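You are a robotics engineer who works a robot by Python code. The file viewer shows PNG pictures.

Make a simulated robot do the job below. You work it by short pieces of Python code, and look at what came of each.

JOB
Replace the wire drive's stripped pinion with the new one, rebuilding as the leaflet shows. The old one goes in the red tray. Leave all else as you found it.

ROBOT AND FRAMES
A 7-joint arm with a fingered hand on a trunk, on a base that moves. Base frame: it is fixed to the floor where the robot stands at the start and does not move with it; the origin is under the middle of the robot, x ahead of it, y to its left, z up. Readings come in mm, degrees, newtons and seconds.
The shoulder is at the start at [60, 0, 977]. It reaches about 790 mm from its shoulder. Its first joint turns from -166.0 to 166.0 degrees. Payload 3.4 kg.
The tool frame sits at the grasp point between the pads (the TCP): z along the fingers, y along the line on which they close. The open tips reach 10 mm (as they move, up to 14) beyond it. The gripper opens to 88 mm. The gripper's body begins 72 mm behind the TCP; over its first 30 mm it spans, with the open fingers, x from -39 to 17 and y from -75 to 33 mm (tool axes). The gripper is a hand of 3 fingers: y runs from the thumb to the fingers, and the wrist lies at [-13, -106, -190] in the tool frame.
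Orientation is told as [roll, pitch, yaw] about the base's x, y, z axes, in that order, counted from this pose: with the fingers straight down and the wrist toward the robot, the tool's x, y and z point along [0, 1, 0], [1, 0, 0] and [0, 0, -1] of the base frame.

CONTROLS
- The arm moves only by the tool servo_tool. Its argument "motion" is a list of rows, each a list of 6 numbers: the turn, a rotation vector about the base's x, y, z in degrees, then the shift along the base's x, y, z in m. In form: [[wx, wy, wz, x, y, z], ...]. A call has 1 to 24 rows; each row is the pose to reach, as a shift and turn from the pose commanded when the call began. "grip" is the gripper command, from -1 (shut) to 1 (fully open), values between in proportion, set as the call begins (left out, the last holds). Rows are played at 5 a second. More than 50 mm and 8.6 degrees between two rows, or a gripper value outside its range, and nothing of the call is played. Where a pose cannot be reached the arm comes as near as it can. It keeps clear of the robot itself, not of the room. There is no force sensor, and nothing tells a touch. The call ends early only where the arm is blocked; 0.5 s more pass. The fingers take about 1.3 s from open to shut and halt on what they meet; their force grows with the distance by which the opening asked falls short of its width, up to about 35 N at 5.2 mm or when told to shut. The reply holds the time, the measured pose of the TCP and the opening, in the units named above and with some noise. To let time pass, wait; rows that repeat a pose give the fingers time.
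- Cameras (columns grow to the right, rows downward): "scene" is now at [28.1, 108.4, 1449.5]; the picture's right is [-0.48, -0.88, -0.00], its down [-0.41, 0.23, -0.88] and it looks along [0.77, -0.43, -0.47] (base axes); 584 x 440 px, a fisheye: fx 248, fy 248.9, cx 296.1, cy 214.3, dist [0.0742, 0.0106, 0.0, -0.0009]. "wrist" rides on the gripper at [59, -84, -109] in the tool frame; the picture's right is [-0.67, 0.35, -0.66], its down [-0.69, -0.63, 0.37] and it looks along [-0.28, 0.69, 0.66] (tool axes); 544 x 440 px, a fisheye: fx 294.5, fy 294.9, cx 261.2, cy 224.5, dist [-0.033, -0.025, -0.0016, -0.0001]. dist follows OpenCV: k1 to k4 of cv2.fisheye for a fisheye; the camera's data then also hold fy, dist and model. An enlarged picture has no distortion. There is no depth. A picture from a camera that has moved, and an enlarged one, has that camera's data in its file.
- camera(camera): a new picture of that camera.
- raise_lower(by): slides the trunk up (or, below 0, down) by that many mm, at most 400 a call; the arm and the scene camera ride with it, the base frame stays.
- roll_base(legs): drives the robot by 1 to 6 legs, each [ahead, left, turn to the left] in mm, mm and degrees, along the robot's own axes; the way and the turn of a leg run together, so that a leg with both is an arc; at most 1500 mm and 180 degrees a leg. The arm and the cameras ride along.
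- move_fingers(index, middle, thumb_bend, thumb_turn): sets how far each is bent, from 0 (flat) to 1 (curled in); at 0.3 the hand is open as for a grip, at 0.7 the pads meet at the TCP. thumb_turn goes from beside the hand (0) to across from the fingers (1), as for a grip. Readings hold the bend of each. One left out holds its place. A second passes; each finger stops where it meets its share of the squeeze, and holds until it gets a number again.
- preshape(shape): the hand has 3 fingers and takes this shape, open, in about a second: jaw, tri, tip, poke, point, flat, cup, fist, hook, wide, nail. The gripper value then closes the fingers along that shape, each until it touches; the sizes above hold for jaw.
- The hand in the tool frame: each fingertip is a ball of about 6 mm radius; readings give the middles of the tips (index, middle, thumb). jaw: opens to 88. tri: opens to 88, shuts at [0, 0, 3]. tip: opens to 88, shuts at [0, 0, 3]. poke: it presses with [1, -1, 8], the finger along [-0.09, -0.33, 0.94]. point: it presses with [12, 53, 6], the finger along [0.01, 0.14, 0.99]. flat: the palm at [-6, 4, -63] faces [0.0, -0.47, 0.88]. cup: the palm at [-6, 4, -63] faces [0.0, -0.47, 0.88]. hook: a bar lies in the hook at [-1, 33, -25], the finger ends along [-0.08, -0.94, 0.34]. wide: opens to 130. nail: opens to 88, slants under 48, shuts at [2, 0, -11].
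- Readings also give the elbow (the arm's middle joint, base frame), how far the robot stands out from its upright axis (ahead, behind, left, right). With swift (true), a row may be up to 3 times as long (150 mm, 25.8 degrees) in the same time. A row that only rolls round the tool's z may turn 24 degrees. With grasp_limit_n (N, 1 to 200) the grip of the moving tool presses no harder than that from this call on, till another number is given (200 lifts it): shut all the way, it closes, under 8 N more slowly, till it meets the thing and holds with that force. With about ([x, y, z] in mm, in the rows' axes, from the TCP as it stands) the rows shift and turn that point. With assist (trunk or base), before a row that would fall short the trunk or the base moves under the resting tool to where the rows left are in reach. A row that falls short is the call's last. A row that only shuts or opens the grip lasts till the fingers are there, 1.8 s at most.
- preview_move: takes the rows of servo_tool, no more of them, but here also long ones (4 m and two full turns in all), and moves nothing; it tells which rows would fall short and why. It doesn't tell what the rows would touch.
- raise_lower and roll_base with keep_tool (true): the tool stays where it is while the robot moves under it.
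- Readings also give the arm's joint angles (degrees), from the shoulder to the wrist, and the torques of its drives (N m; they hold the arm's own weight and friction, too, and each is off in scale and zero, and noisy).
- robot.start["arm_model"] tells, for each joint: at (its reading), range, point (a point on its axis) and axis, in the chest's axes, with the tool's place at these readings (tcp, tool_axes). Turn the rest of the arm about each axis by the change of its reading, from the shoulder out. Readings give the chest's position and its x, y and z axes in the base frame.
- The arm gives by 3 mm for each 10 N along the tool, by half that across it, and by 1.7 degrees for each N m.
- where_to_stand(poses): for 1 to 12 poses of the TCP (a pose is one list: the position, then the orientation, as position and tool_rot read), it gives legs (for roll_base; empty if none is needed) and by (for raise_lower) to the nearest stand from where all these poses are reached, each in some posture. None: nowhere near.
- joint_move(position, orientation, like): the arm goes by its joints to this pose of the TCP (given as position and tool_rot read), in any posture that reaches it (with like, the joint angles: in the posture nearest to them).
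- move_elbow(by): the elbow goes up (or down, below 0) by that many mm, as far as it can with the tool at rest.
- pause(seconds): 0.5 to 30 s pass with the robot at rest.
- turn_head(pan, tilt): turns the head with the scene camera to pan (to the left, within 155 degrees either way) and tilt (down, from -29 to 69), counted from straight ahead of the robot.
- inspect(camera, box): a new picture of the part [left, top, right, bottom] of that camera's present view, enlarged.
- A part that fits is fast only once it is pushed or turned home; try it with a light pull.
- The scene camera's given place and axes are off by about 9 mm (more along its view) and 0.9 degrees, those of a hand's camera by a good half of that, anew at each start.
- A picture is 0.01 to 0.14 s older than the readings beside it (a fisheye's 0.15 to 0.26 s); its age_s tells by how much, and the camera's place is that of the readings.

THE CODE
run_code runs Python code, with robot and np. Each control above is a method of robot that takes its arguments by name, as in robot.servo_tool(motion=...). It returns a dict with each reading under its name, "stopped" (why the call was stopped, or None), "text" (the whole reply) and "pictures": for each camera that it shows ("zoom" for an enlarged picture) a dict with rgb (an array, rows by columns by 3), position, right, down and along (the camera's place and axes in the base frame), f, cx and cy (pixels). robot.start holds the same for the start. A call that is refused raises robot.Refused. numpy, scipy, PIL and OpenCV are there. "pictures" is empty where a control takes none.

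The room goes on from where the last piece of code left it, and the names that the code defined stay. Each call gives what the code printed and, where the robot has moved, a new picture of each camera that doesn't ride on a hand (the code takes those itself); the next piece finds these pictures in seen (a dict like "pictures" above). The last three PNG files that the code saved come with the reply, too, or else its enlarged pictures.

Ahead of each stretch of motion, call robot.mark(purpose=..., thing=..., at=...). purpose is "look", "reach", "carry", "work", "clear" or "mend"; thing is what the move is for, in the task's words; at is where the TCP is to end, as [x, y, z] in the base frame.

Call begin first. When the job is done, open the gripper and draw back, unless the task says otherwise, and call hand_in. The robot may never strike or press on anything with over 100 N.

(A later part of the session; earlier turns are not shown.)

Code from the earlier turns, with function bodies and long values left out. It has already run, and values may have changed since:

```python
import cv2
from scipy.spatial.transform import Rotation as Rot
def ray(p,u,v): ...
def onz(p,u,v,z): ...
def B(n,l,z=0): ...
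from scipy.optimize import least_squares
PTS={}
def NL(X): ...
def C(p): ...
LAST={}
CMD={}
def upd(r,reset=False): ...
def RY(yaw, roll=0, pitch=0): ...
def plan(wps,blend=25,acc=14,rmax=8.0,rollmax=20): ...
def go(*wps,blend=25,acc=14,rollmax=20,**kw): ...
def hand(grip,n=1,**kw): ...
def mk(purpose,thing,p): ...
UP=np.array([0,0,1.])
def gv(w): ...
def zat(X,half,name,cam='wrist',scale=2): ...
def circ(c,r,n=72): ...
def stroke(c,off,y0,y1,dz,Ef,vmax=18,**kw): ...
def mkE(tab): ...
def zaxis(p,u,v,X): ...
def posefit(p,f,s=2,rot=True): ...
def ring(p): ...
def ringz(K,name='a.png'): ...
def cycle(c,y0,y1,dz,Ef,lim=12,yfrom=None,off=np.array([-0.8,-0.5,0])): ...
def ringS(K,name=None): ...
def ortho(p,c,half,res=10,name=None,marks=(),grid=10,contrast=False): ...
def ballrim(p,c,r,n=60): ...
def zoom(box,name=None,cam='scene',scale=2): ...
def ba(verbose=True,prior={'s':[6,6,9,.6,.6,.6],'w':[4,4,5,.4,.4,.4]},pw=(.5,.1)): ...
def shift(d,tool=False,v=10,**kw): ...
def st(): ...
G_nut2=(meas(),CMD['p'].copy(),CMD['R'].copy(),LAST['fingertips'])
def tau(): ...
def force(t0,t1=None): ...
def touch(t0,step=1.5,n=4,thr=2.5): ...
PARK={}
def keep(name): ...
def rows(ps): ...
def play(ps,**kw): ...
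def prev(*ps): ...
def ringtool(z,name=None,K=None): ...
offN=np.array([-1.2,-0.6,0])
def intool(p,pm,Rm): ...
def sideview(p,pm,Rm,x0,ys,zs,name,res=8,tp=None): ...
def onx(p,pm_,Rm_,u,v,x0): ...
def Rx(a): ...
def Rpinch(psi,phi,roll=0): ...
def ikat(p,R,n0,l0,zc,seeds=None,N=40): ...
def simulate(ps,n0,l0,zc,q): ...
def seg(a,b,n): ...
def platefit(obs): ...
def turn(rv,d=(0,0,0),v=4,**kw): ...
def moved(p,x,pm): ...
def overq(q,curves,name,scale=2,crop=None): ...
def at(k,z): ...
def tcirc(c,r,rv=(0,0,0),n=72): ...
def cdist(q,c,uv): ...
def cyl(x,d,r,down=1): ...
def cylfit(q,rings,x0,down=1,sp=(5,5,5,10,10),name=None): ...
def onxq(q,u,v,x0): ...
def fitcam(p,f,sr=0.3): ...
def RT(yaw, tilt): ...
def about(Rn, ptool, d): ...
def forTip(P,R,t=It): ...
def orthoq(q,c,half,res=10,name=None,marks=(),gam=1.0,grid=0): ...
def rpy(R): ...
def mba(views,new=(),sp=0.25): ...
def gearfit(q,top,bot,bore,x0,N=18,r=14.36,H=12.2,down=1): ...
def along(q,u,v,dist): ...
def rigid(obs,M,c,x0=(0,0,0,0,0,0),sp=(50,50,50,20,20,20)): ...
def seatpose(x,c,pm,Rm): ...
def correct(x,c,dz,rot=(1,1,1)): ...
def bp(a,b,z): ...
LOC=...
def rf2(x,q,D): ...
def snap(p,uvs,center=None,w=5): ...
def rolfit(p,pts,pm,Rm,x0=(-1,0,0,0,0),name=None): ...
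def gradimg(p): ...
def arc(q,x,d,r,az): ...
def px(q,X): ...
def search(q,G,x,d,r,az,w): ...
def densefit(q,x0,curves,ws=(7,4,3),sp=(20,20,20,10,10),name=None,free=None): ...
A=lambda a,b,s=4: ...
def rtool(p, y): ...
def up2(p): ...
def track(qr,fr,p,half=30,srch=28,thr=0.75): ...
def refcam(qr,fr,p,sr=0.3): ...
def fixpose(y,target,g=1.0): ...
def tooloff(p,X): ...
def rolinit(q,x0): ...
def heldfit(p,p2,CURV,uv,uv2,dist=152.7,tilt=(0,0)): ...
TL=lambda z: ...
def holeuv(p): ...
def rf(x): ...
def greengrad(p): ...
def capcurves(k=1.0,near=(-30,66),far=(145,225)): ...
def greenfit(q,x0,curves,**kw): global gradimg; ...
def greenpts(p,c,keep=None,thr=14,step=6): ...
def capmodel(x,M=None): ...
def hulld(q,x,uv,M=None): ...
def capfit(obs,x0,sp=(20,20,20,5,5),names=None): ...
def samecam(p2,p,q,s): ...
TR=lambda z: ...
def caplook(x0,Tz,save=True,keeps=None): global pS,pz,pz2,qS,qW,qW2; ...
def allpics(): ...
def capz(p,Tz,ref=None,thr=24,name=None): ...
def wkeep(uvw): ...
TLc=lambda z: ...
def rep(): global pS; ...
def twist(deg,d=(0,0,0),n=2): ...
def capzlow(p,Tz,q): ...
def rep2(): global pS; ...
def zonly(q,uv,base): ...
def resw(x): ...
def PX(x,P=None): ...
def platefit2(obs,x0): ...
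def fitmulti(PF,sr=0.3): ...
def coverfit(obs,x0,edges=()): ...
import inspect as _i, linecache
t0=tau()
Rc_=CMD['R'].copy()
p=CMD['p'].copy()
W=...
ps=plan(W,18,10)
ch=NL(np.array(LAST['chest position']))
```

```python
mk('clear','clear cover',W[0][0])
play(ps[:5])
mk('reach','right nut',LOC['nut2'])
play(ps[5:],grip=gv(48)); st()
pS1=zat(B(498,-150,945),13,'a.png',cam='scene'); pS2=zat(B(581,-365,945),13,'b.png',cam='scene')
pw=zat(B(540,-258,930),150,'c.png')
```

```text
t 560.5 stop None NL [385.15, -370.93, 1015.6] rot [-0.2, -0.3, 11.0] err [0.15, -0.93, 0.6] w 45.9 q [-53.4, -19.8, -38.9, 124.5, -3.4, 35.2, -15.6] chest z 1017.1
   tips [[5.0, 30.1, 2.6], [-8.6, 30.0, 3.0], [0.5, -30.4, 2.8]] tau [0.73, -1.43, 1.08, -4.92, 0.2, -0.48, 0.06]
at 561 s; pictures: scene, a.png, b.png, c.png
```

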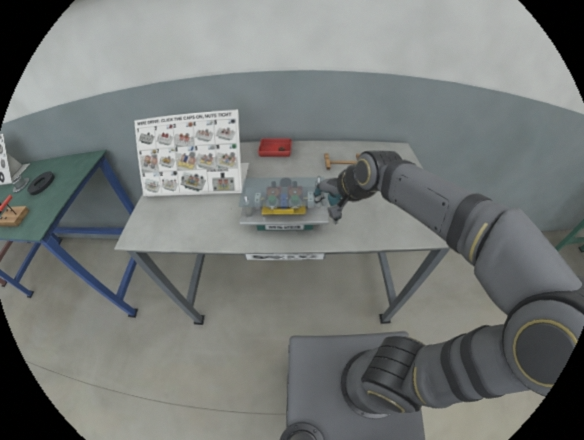

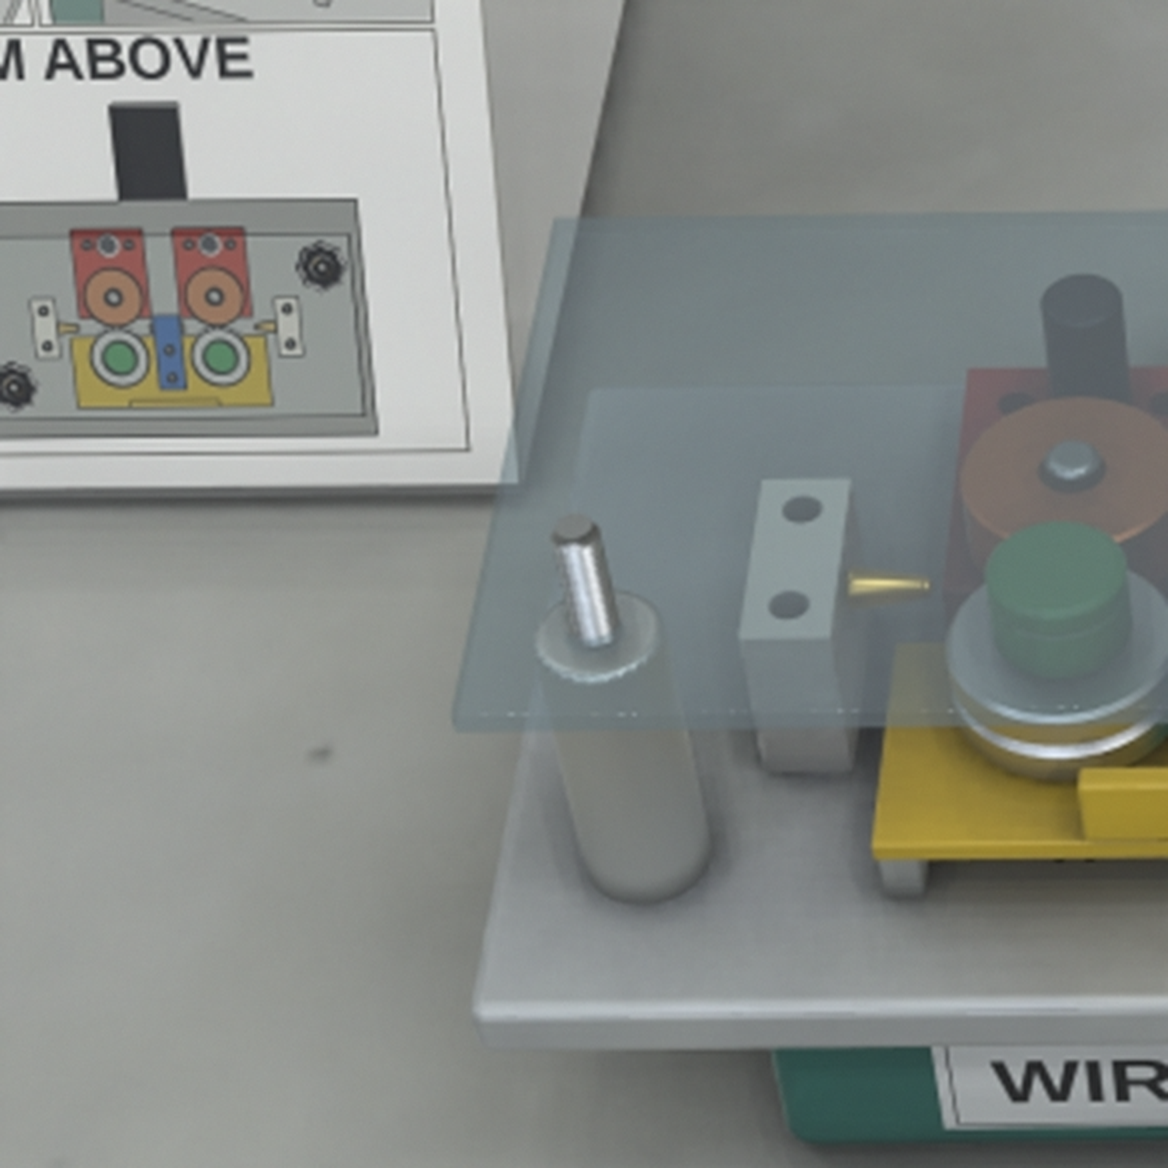

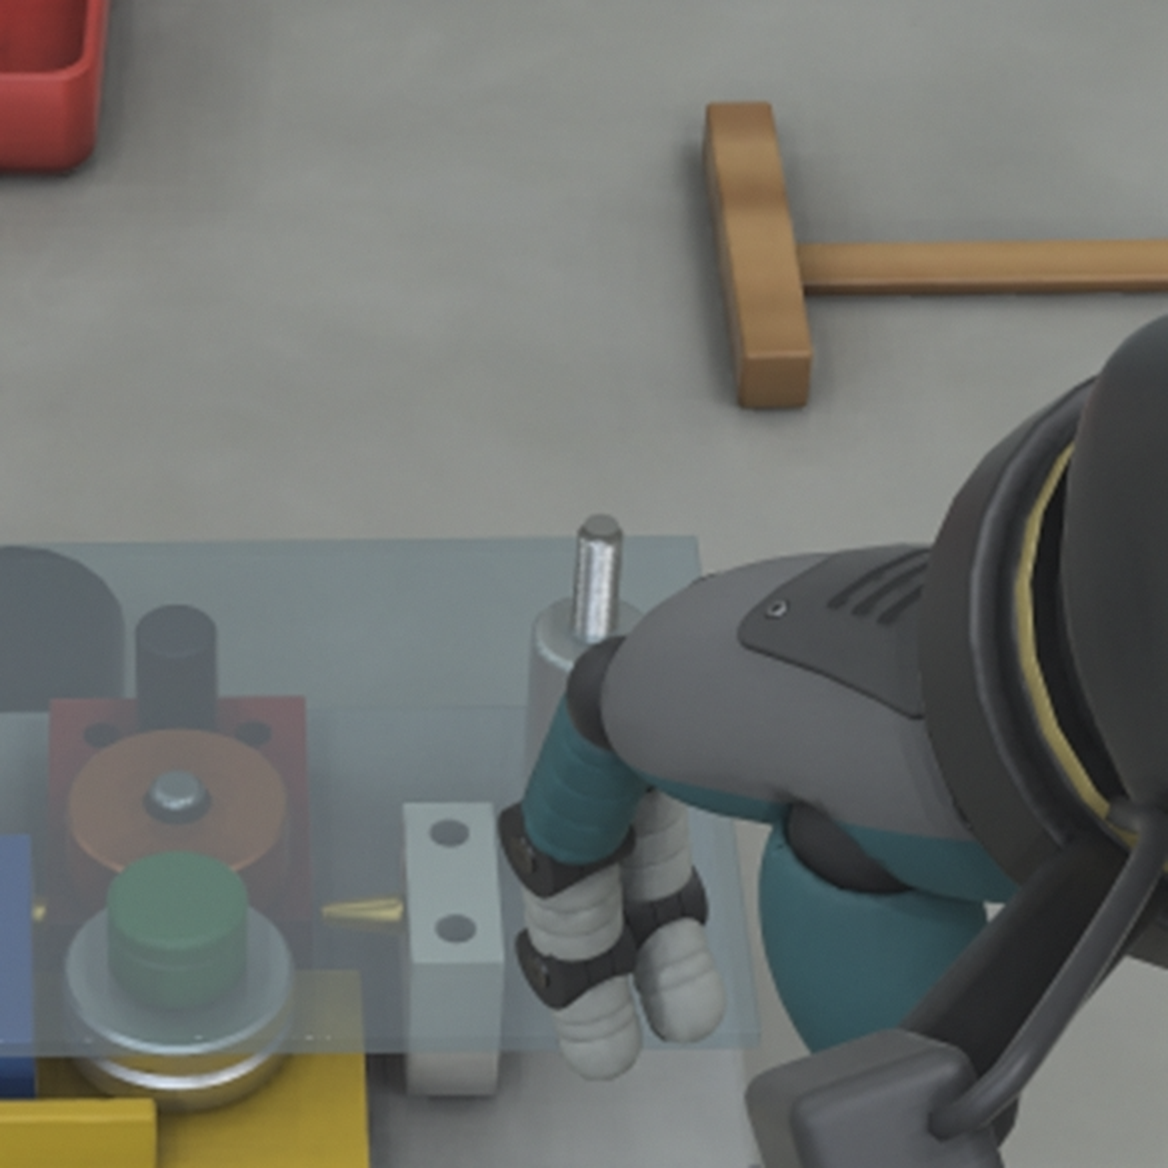

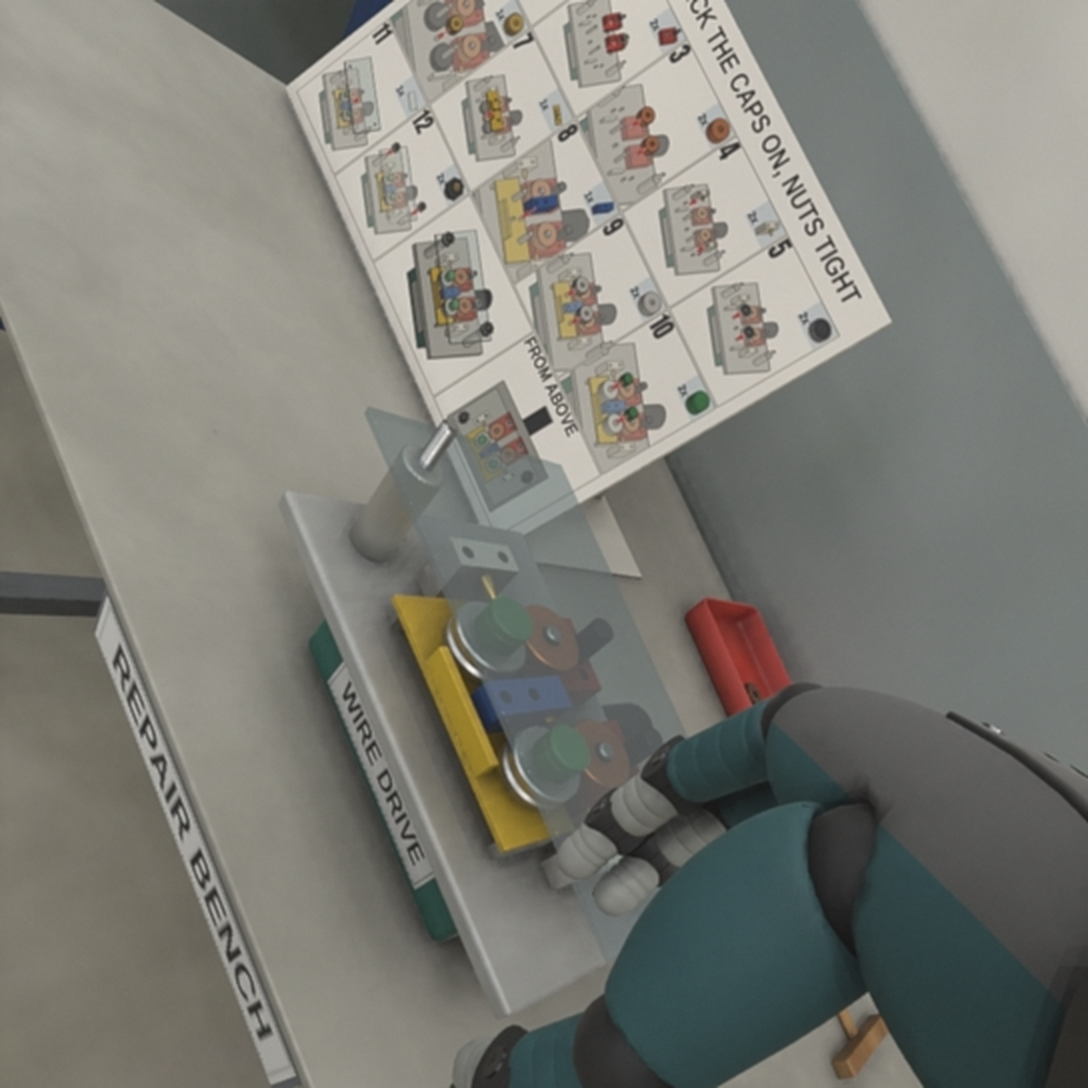

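```python
mk('reach','right nut',LOC['nut2'])
r=robot.roll_base(legs=[[160,0,0]]); upd(r,True); st(); print(NL(np.array(LAST['chest position'])),LAST['robot x, y, heading'])
pS=zat((LOC['nut2']+LOC['nut1'])/2,20,'a.png',cam='scene')
print(px(C(pS),np.array([LOC['nut2'],LOC['nut1']])))
T=LOC['nut2']+UP*(837.5-840.8)-RY(29)@offN
prev((T+UP*50,RY(29)),(T,RY(29)),(at('s2',1000),RY(60)),(at('s2',962),RY(60)),(at('s2',962),RY(-30)),(at('s2',962),RY(-135)),(at('s2',962),RY(0)),(at('s2',962),RY(135)))
```

```text
t 562.2 stop None NL [543.03, -373.16, 1015.2] rot [-0.2, 0.0, 10.5] err [0.0, 0.0, 0.0] w 45.9 q [-53.2, -19.6, -38.7, 124.4, -3.4, 35.3, -15.0] chest z 1017.0
   tips [[5.0, 30.1, 2.6], [-8.6, 30.0, 3.0], [0.5, -30.4, 2.8]] tau [0.41, -1.09, 1.33, -5.17, 0.14, -0.41, 0.06]
[ 127.5 -467.  1017. ] [-25.6, -482.6, -18.8]
[[390.7 592.6]
 [768.7 606.4]]
every row is in reach
at 562 s; pictures: scene, a.png
```

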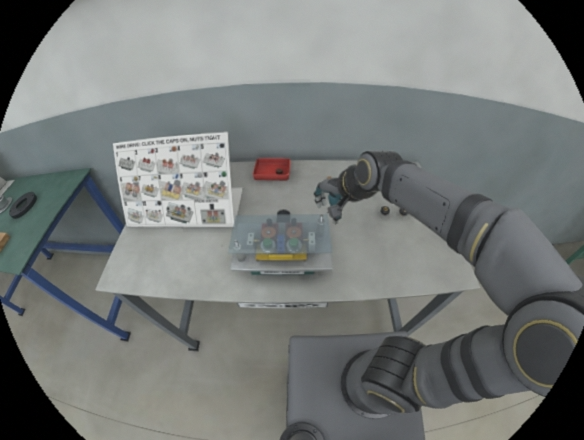

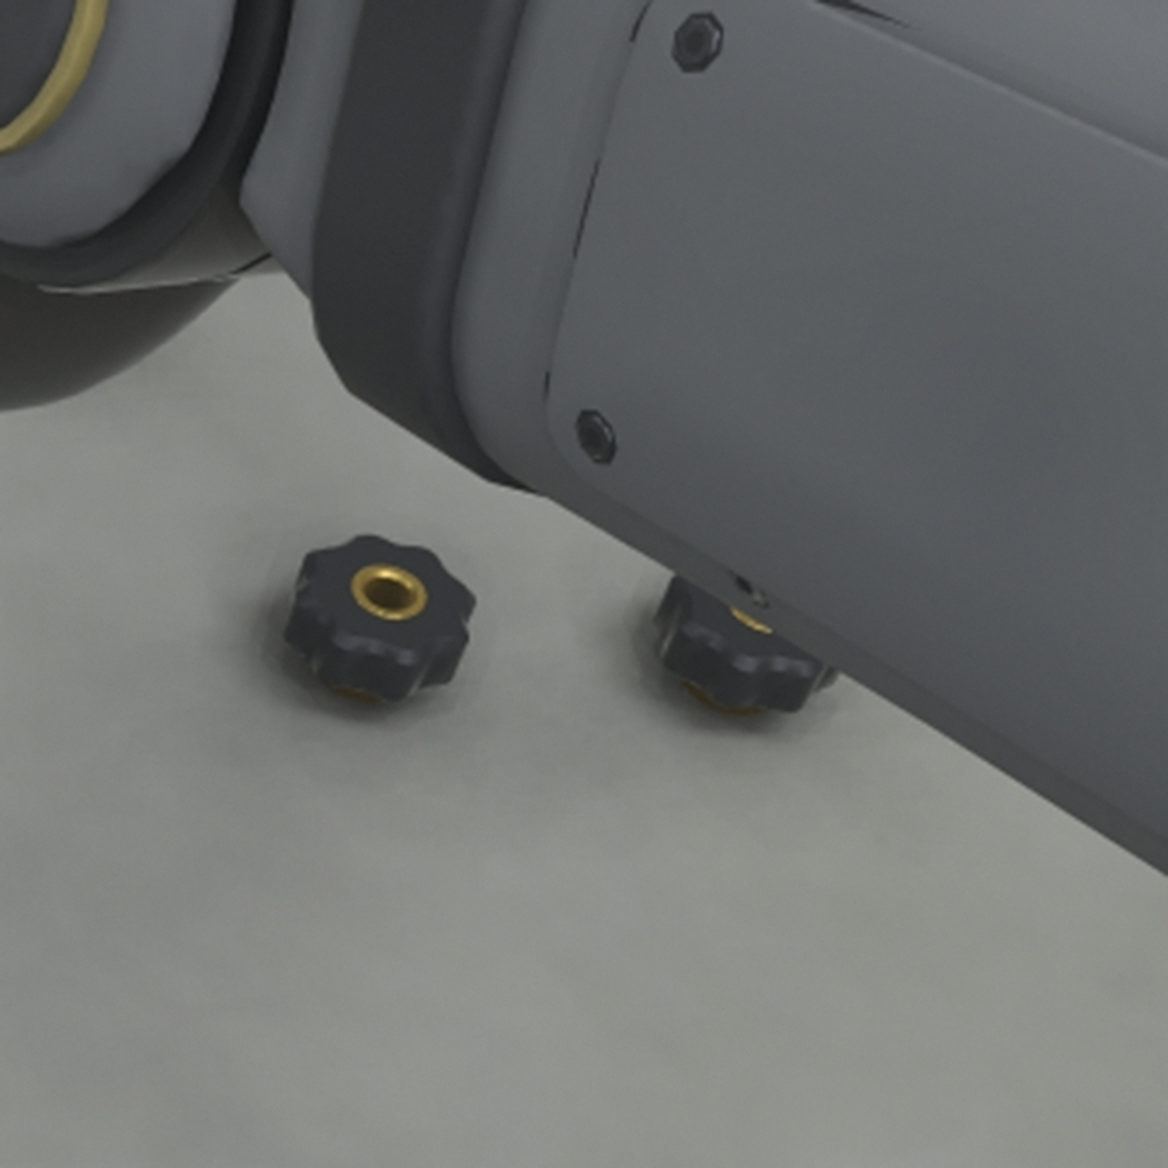

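```python
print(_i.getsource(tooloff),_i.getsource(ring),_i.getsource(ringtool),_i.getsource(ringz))
R29=RY(29); T=LOC['nut2']+UP*(838-840.8)-R29@offN
mk('reach','right nut',T)
go((B(660,-520,985),R29,45),(T+UP*45,R29,40),(T,R29,12),blend=40); st()
pz=zat(LOC['nut2'],50,'a.png'); u,v,a,b=ring(pz); X=onz(C(pz),u,v,840.8); print(NL(X),tooloff(pz,X),a,b)
pS=zat(LOC['nut2'],14,'b.png',cam='scene')
```

```text
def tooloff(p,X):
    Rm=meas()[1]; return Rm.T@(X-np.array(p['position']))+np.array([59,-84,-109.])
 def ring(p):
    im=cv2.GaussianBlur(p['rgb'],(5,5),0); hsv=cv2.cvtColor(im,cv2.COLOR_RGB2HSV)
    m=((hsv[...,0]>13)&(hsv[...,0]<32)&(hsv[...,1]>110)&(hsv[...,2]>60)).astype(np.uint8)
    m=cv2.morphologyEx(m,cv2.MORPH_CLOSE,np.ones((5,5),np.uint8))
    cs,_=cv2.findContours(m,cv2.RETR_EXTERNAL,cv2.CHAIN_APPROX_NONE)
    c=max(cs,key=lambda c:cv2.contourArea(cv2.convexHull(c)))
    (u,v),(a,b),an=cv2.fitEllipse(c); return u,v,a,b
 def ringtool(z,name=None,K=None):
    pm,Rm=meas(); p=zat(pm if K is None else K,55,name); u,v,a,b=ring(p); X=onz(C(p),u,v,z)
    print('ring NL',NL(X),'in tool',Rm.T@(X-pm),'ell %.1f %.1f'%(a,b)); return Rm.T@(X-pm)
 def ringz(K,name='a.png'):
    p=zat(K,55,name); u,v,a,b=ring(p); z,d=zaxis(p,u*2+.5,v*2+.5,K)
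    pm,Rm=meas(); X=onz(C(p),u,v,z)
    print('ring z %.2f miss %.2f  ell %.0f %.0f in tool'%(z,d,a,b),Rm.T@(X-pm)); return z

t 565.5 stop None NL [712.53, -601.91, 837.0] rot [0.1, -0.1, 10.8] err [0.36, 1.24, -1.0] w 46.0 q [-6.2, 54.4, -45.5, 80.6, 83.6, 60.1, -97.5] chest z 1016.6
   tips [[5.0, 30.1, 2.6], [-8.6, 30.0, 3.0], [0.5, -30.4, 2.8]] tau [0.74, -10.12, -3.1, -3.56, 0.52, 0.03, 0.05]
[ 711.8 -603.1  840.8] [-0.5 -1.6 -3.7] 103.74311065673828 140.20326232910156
at 566 s; pictures: scene, a.png, b.png
```

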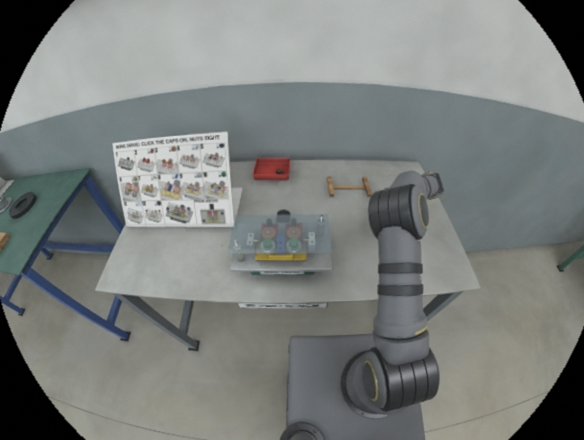

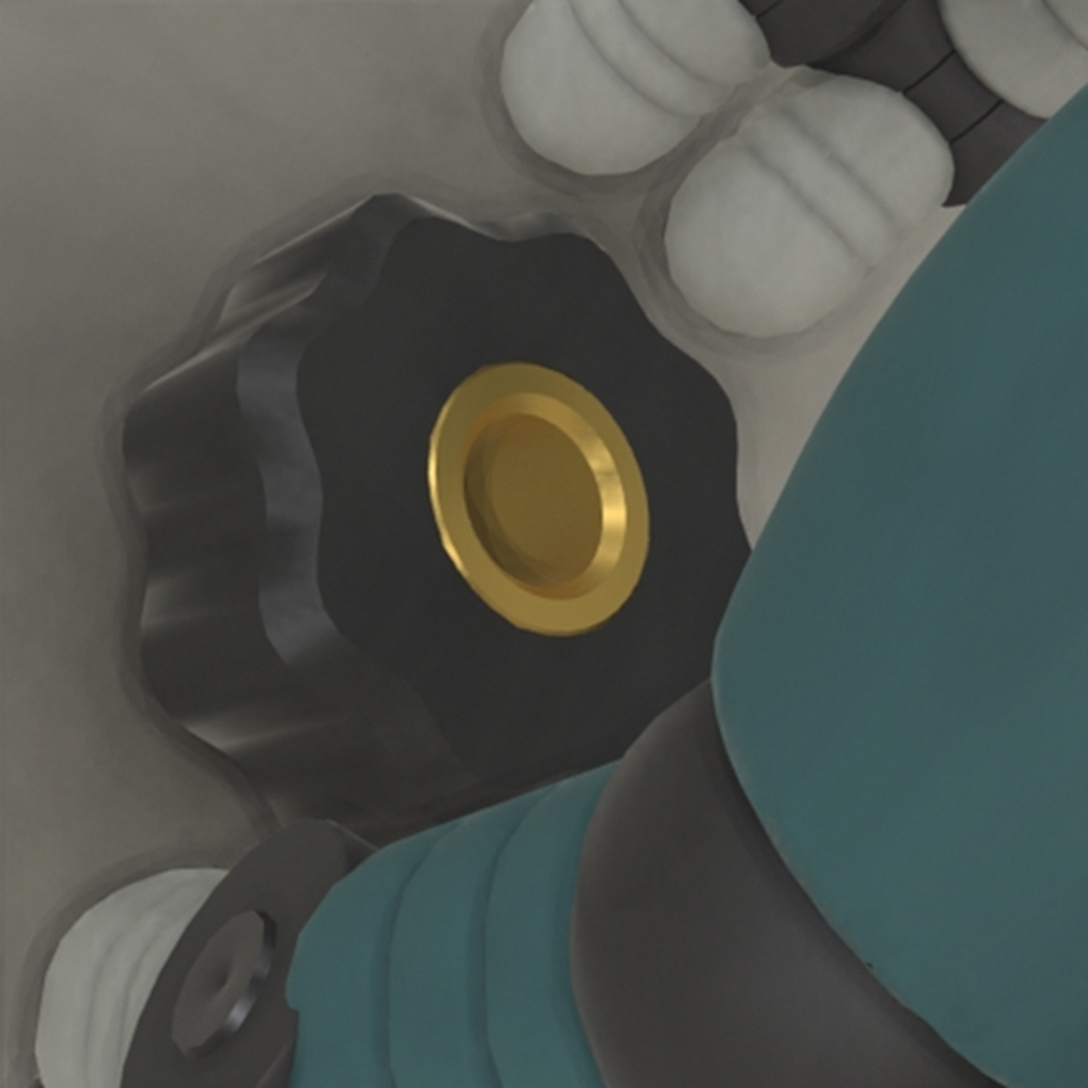

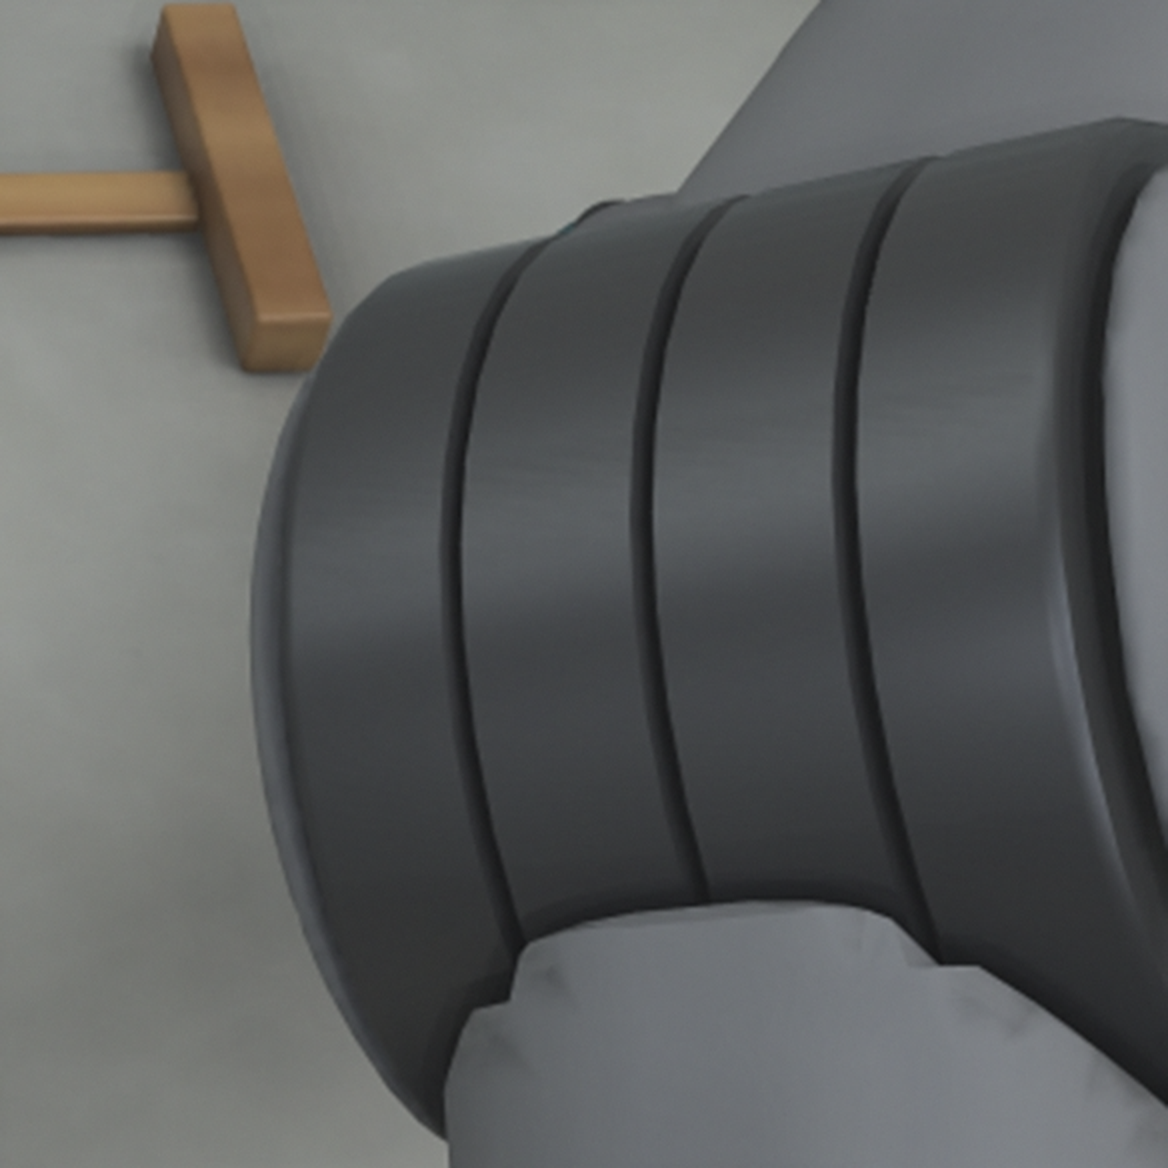

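```python
print(PARK['nut2']['q'],PARK['nut1']['q'],G_nut2[3])
t0=tau()
shift((0.5,-0.5,0),tool=True,grip=gv(22),grasp_limit_n=14); st()
if LAST['width']>28: hand(gv(22)); st()
print(force(t0))
pz0=zat(LOC['nut2'],50,'a.png'); print(ring(pz0), ring(pz))
```

```text
[36.9, 44.6, 18.4, 83.1, 30.2, 35.3, -77.5] [6.5, 58.0, -42.7, 70.5, 79.8, 65.0, -97.9] [[4.7, 17.4, 3.5], [-10.0, 19.0, 2.6], [0.0, -18.3, 2.6]]
t 566.9 stop None NL [712.06, -602.7, 837.3] rot [0.0, -0.1, 10.8] err [0.56, 0.25, -0.7] w 26.2 q [-6.3, 54.2, -45.6, 81.0, 83.5, 60.0, -97.6] chest z 1016.6
   tips [[4.9, 18.6, 3.5], [-10.5, 18.2, 2.6], [-0.3, -19.2, 1.3]] tau [0.46, -10.59, -3.35, -3.96, 0.47, 0.13, 0.07]
[ 0.6 -0.2 -1.3]
(279.1068420410156, 254.7019500732422, 100.42887878417969, 140.68675231933594) (268.7021484375, 249.14254760742188, 103.74311065673828, 140.20326232910156)
at 567 s; pictures: scene, a.png
```

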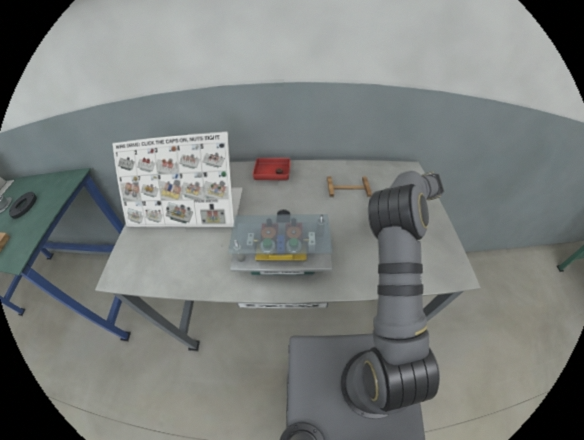

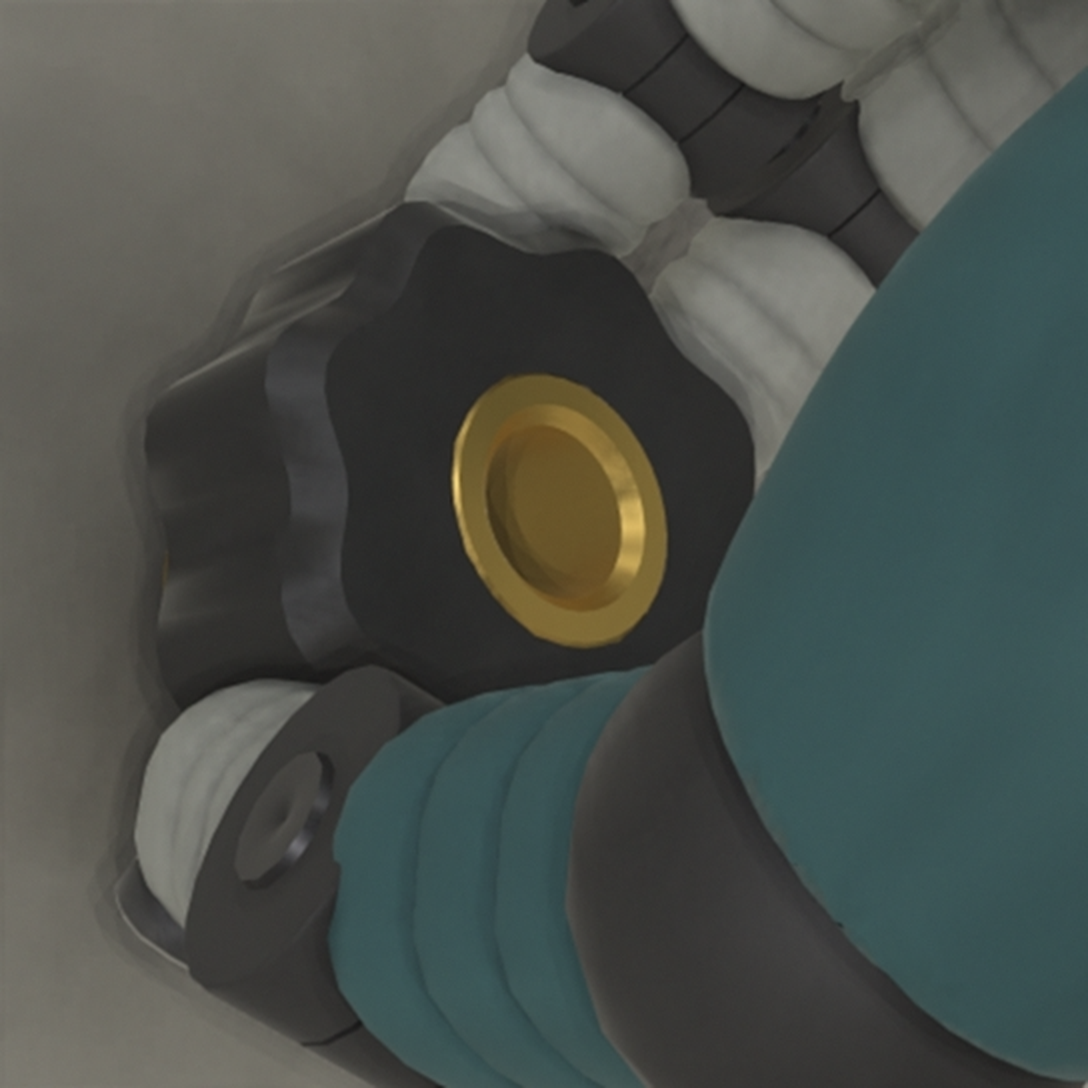

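```python
R7=RY(70); offH=np.array([-1.5,-1.0,0])
H2=at('s2',988.5)-R7@offH
p=CMD['p'].copy()
W=[(p+UP*40,CMD['R'],16),(B(655,-490,995),RY(48),42),(H2+UP*16,R7,35),(H2,R7,9)]
ps=plan(W,35,10); print(len(ps)); prev(*ps[:24])
for p_,R_ in ps: print(NL(p_).round(0),end=' ')
mk('carry','right nut',at('s2',962))
play(ps); st()
pz=zat(at('s2',975),70,'a.png'); pS=zat(at('s2',970),14,'b.png',cam='scene'); pw=zat(B(560,-330,950),130,'c.png')
```

```text
16
every row is in reach
[ 711. -603.  846.] [ 711. -603.  861.] [ 710. -600.  875.] [ 706. -592.  889.] [ 697. -574.  908.] [ 685. -550.  933.] [ 672. -524.  960.] [ 659. -498.  984.] [ 644. -472.  995.] [ 628. -444.  998.] [ 611. -416. 1001.] [ 596. -391. 1002.] [ 585. -373. 1004.] [ 581. -365. 1002.] [ 580. -364.  995.] [ 580. -364.  988.] t 570.6 stop None NL [578.03, -363.38, 988.0] rot [0.1, 0.0, 51.9] err [-1.79, 0.66, -0.5] w 25.6 q [-48.5, 12.3, -52.7, 105.7, 51.1, 65.2, -95.4] chest z 1017.1
   tips [[4.8, 18.2, 2.9], [-8.6, 17.5, 3.4], [-0.3, -19.2, 1.3]] tau [0.55, -5.41, -1.04, -4.62, 0.44, 0.02, 0.05]
at 571 s; pictures: scene, a.png, b.png, c.png
```

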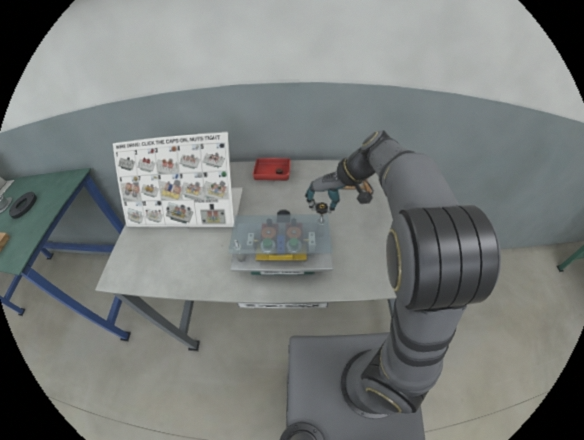

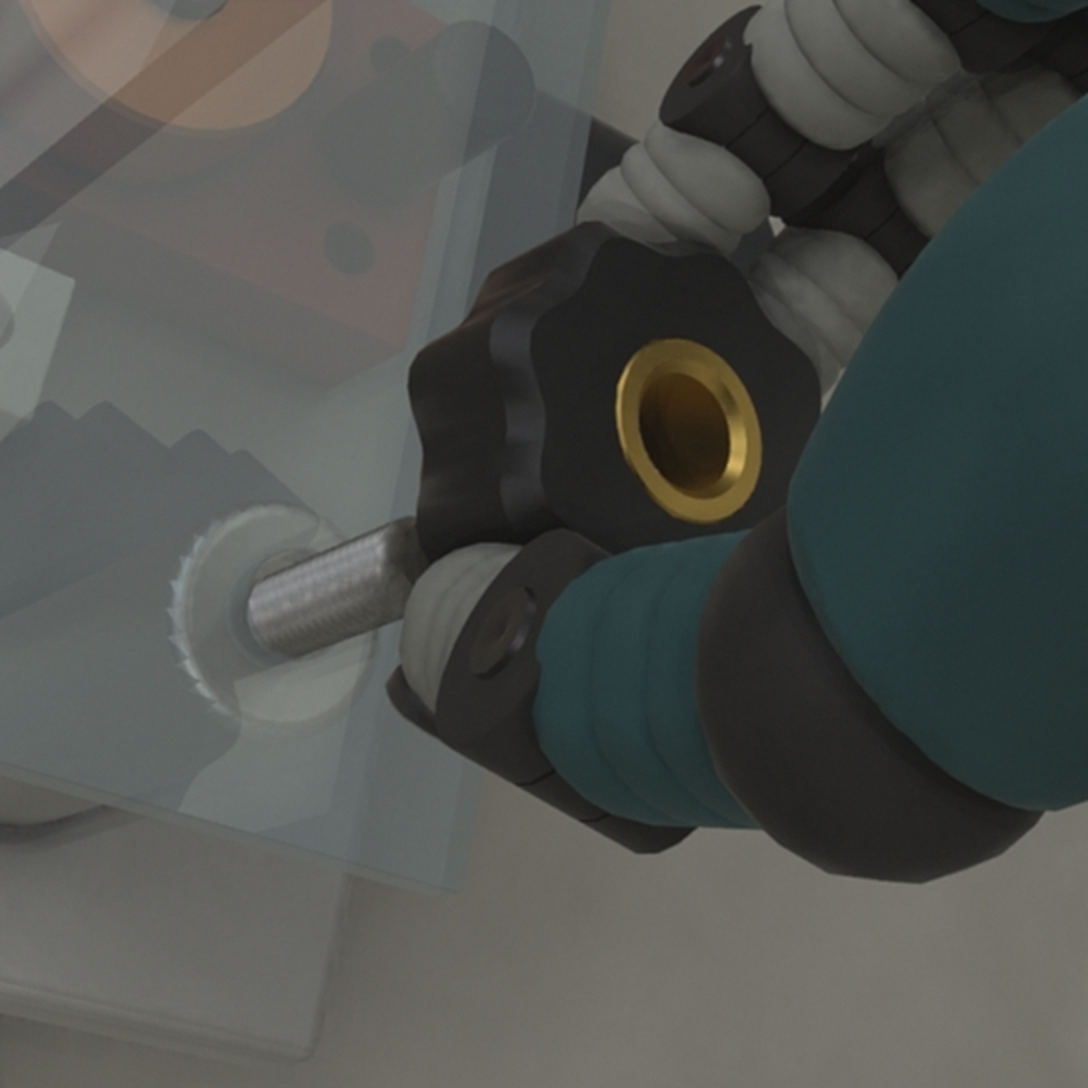

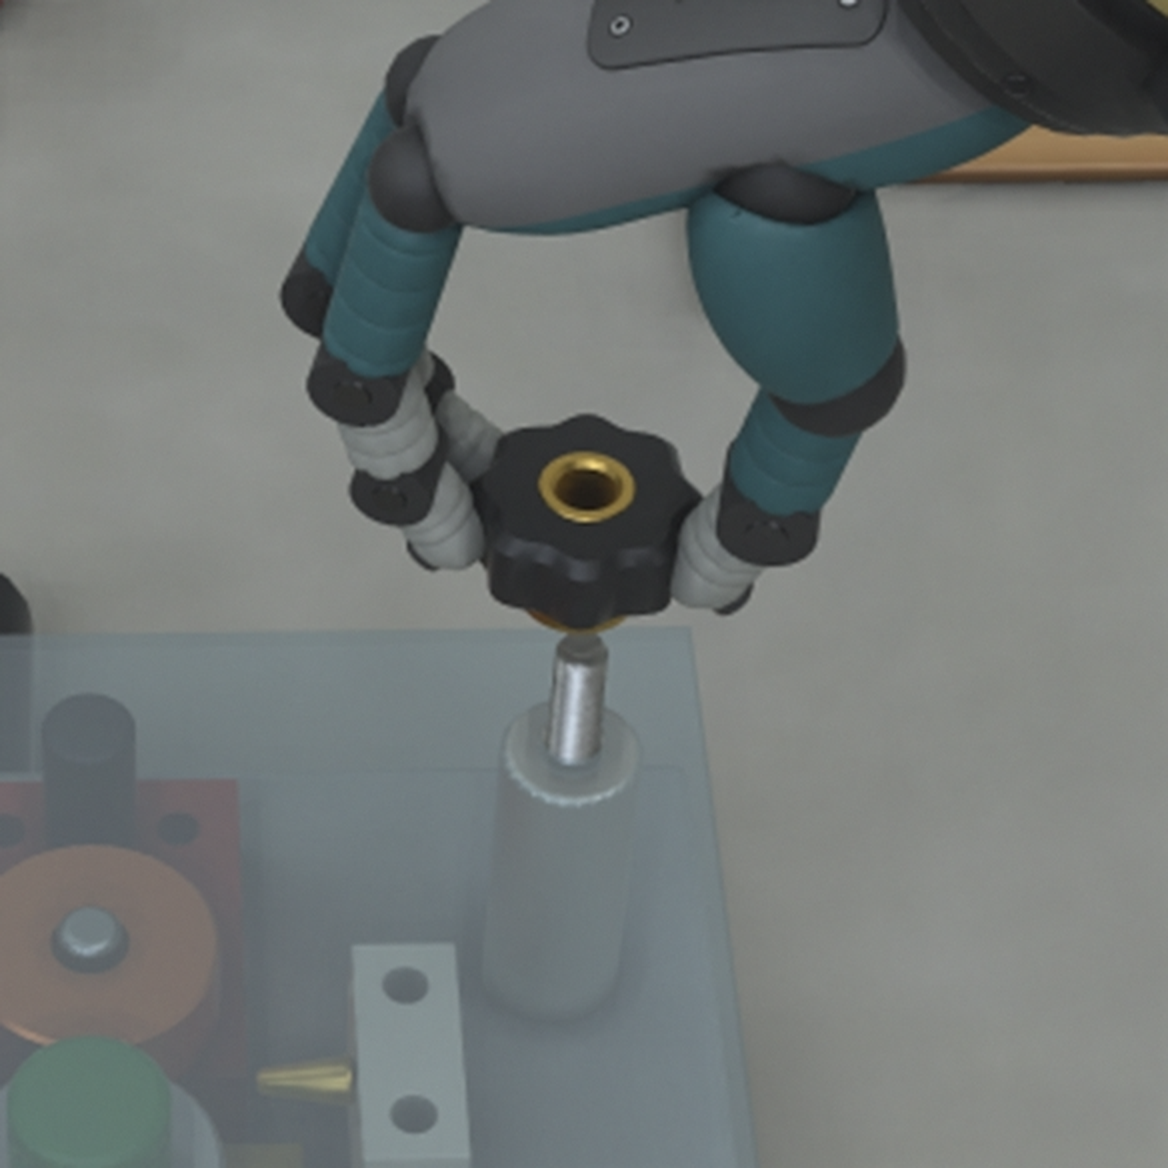

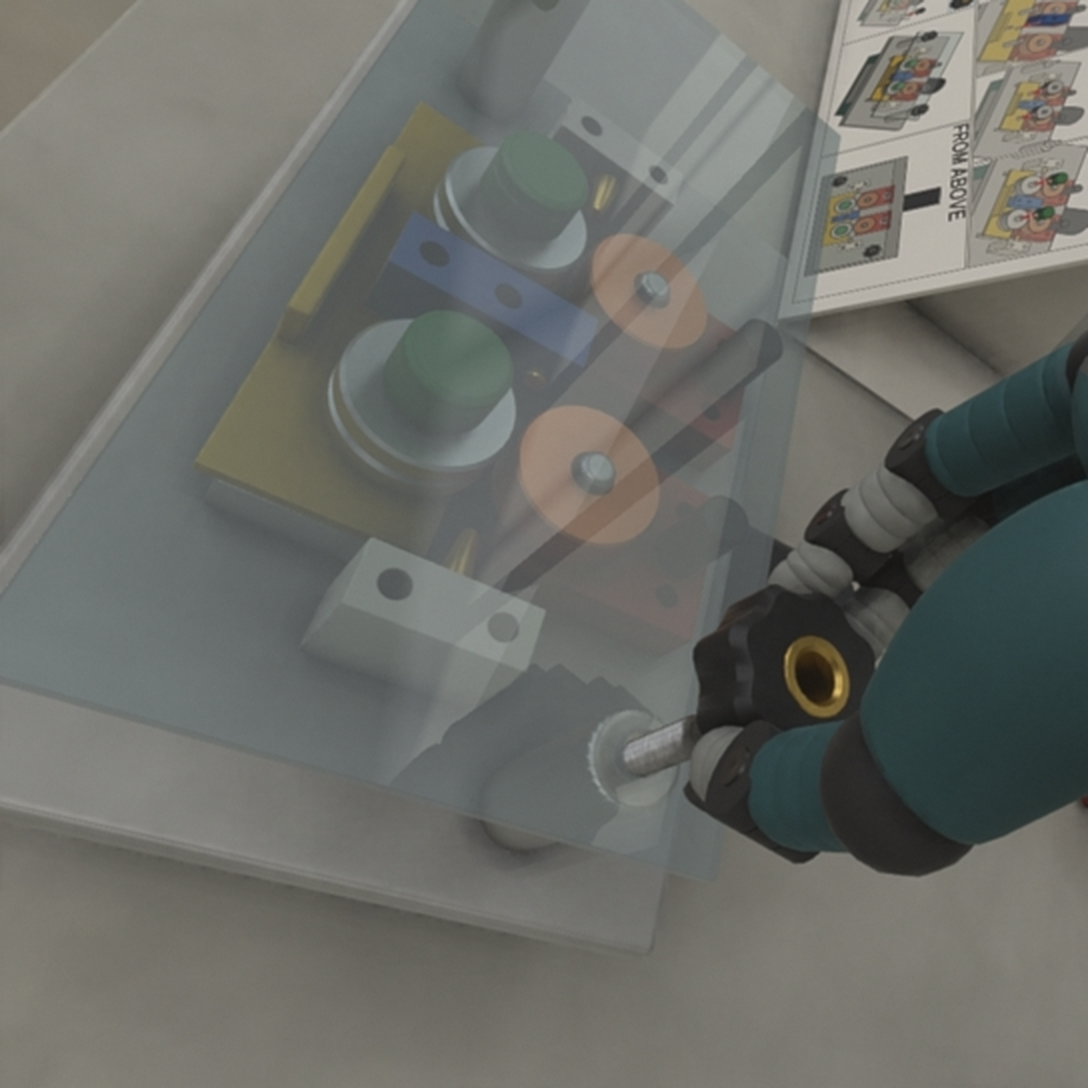

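```python
def ringpts(p,near=None):
    """sub-pixel outer edge of the brass ring (1x pixel coords)"""
    im=cv2.GaussianBlur(p['rgb'],(3,3),0).astype(np.float32); y=im[...,0]-im[...,2]
    m=(y>30).astype(np.uint8); m=cv2.morphologyEx(m,cv2.MORPH_CLOSE,np.ones((5,5),np.uint8))
    cs,_=cv2.findContours(m,cv2.RETR_EXTERNAL,cv2.CHAIN_APPROX_NONE); cs=[c for c in cs if len(c)>25]
    c=min(cs,key=lambda c:np.linalg.norm(c[:,0].mean(0)-np.array(near)))
    (u,v),(a,b),an=cv2.fitEllipse(cv2.convexHull(c)); an=np.radians(an); out=[]
    from scipy.ndimage import map_coordinates
    for t in np.linspace(0,2*np.pi,72,endpoint=False):
        d=np.array([[np.cos(an),-np.sin(an)],[np.sin(an),np.cos(an)]])@np.array([a/2*np.cos(t),b/2*np.sin(t)]); n=d/np.linalg.norm(d)
        s=np.linspace(-3,3,49); P=np.array([u,v])+d+s[:,None]*n; g=-np.gradient(map_coordinates(im[...,0],[P[:,1],P[:,0]],order=3))
        w=np.maximum(g-0.5*g.max(),0); out.append(P.T@w/w.sum())
    return np.array(out)
def ringfit(obs,c0,r=None):
    def model(z):
        Rr=Rot.from_rotvec(np.radians(B(z[3],z[4],0))).as_matrix(); return c0+B(*z[:3]),Rr[:,2],(z[5] if r is None else r)
    def res(z):
        c,n,rr=model(z); out=[]
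        for q,uv in obs:
            o,d=np.array(q['position']),np.array([ray(q,*w)[1] if isinstance(ray(q,*w),tuple) else ray(q,*w) for w in uv]) if False else None
            out.append(0)
    th=np.linspace(0,2*np.pi,721)
    def res(z):
        c,n,rr=model(z); e1=np.cross(n,[1,0,0]); e1/=np.linalg.norm(e1); e2=np.cross(n,e1)
        P=c+rr*(np.cos(th)[:,None]*e1+np.sin(th)[:,None]*e2)
        return np.concatenate([cdist(q,P,uv*2+.5) for q,uv in obs]+[z/1000])
    s=least_squares(res,np.array([0,0,0,0,0,7.]),loss='soft_l1',f_scale=0.7); c,n,rr=model(s.x)
    print('ring',NL(c).round(2).tolist(),'normal deg (n,l)',(NL(n*57.3)[:2]).round(2).tolist(),'r %.2f rms %.2f'%(rr,np.sqrt(np.mean(s.fun**2))))
    return c,n
QW=fitmulti([(pw,{'wR1':(394,583),'wR2':(503,626),'pR':(596,468),'pL':(654,287),'b1':(433,253),'b2':(509,293),'wL1':(591,125),'wL2':(658,175),'yFR':(195,462),'yFL':(422,102)})])
QS=fitmulti([(pS,{'s2':(582,644),'wR1':(414,1114),'wR2':(405,985),'pR':(91,930)})])
rw=ringpts(pz,(345,215)); rs=ringpts(pS,(293,243))
c,n=ringfit([(QW(pz),rw),(QS(pS),rs)],at('s2',991))
print('bottom off stud top',NL(c-n*22.5-PTS['s2']),'ring in tool',tooloff(QW(pz),c))
overq(QW(pz),[circ(at('s2',938.7),4),circ(at('s2',950),4),circ(at('s2',934.7),12),circ(c,7)],'a.png')
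overq(QS(pS),[circ(at('s2',938.7),4),circ(at('s2',958.8),3.1),circ(c-n*22.5,9),circ(c,7)],'b.png',scale=4,crop=(800,700,1600,1700))
```

```text
cam [2.54, 0.7, 1.3, 0.27, 0.23, 0.02] res [-0.7, 0.5, -1.0, 1.3, 2.2, -0.7, 0.3, -1.8, -0.1, -1.3, -2.2, 2.7, 0.7, 2.0, 0.2, 0.4, 2.1, -1.5, -1.6, -1.6]
cam [-0.26, 0.28, 0.15, 0.04, -0.03, -0.02] res [0.2, 0.4, -0.1, -0.3, 0.4, -0.3, -0.6, 0.3]
ring [581.29, -363.73, 992.87] normal deg (n,l) [0.06, 0.13] r 6.79 rms 1.11
bottom off stud top [ 0.4  1.7 11.6] ring in tool [4.8 3.6 1. ]
at 571 s; pictures: a.png, b.png
```

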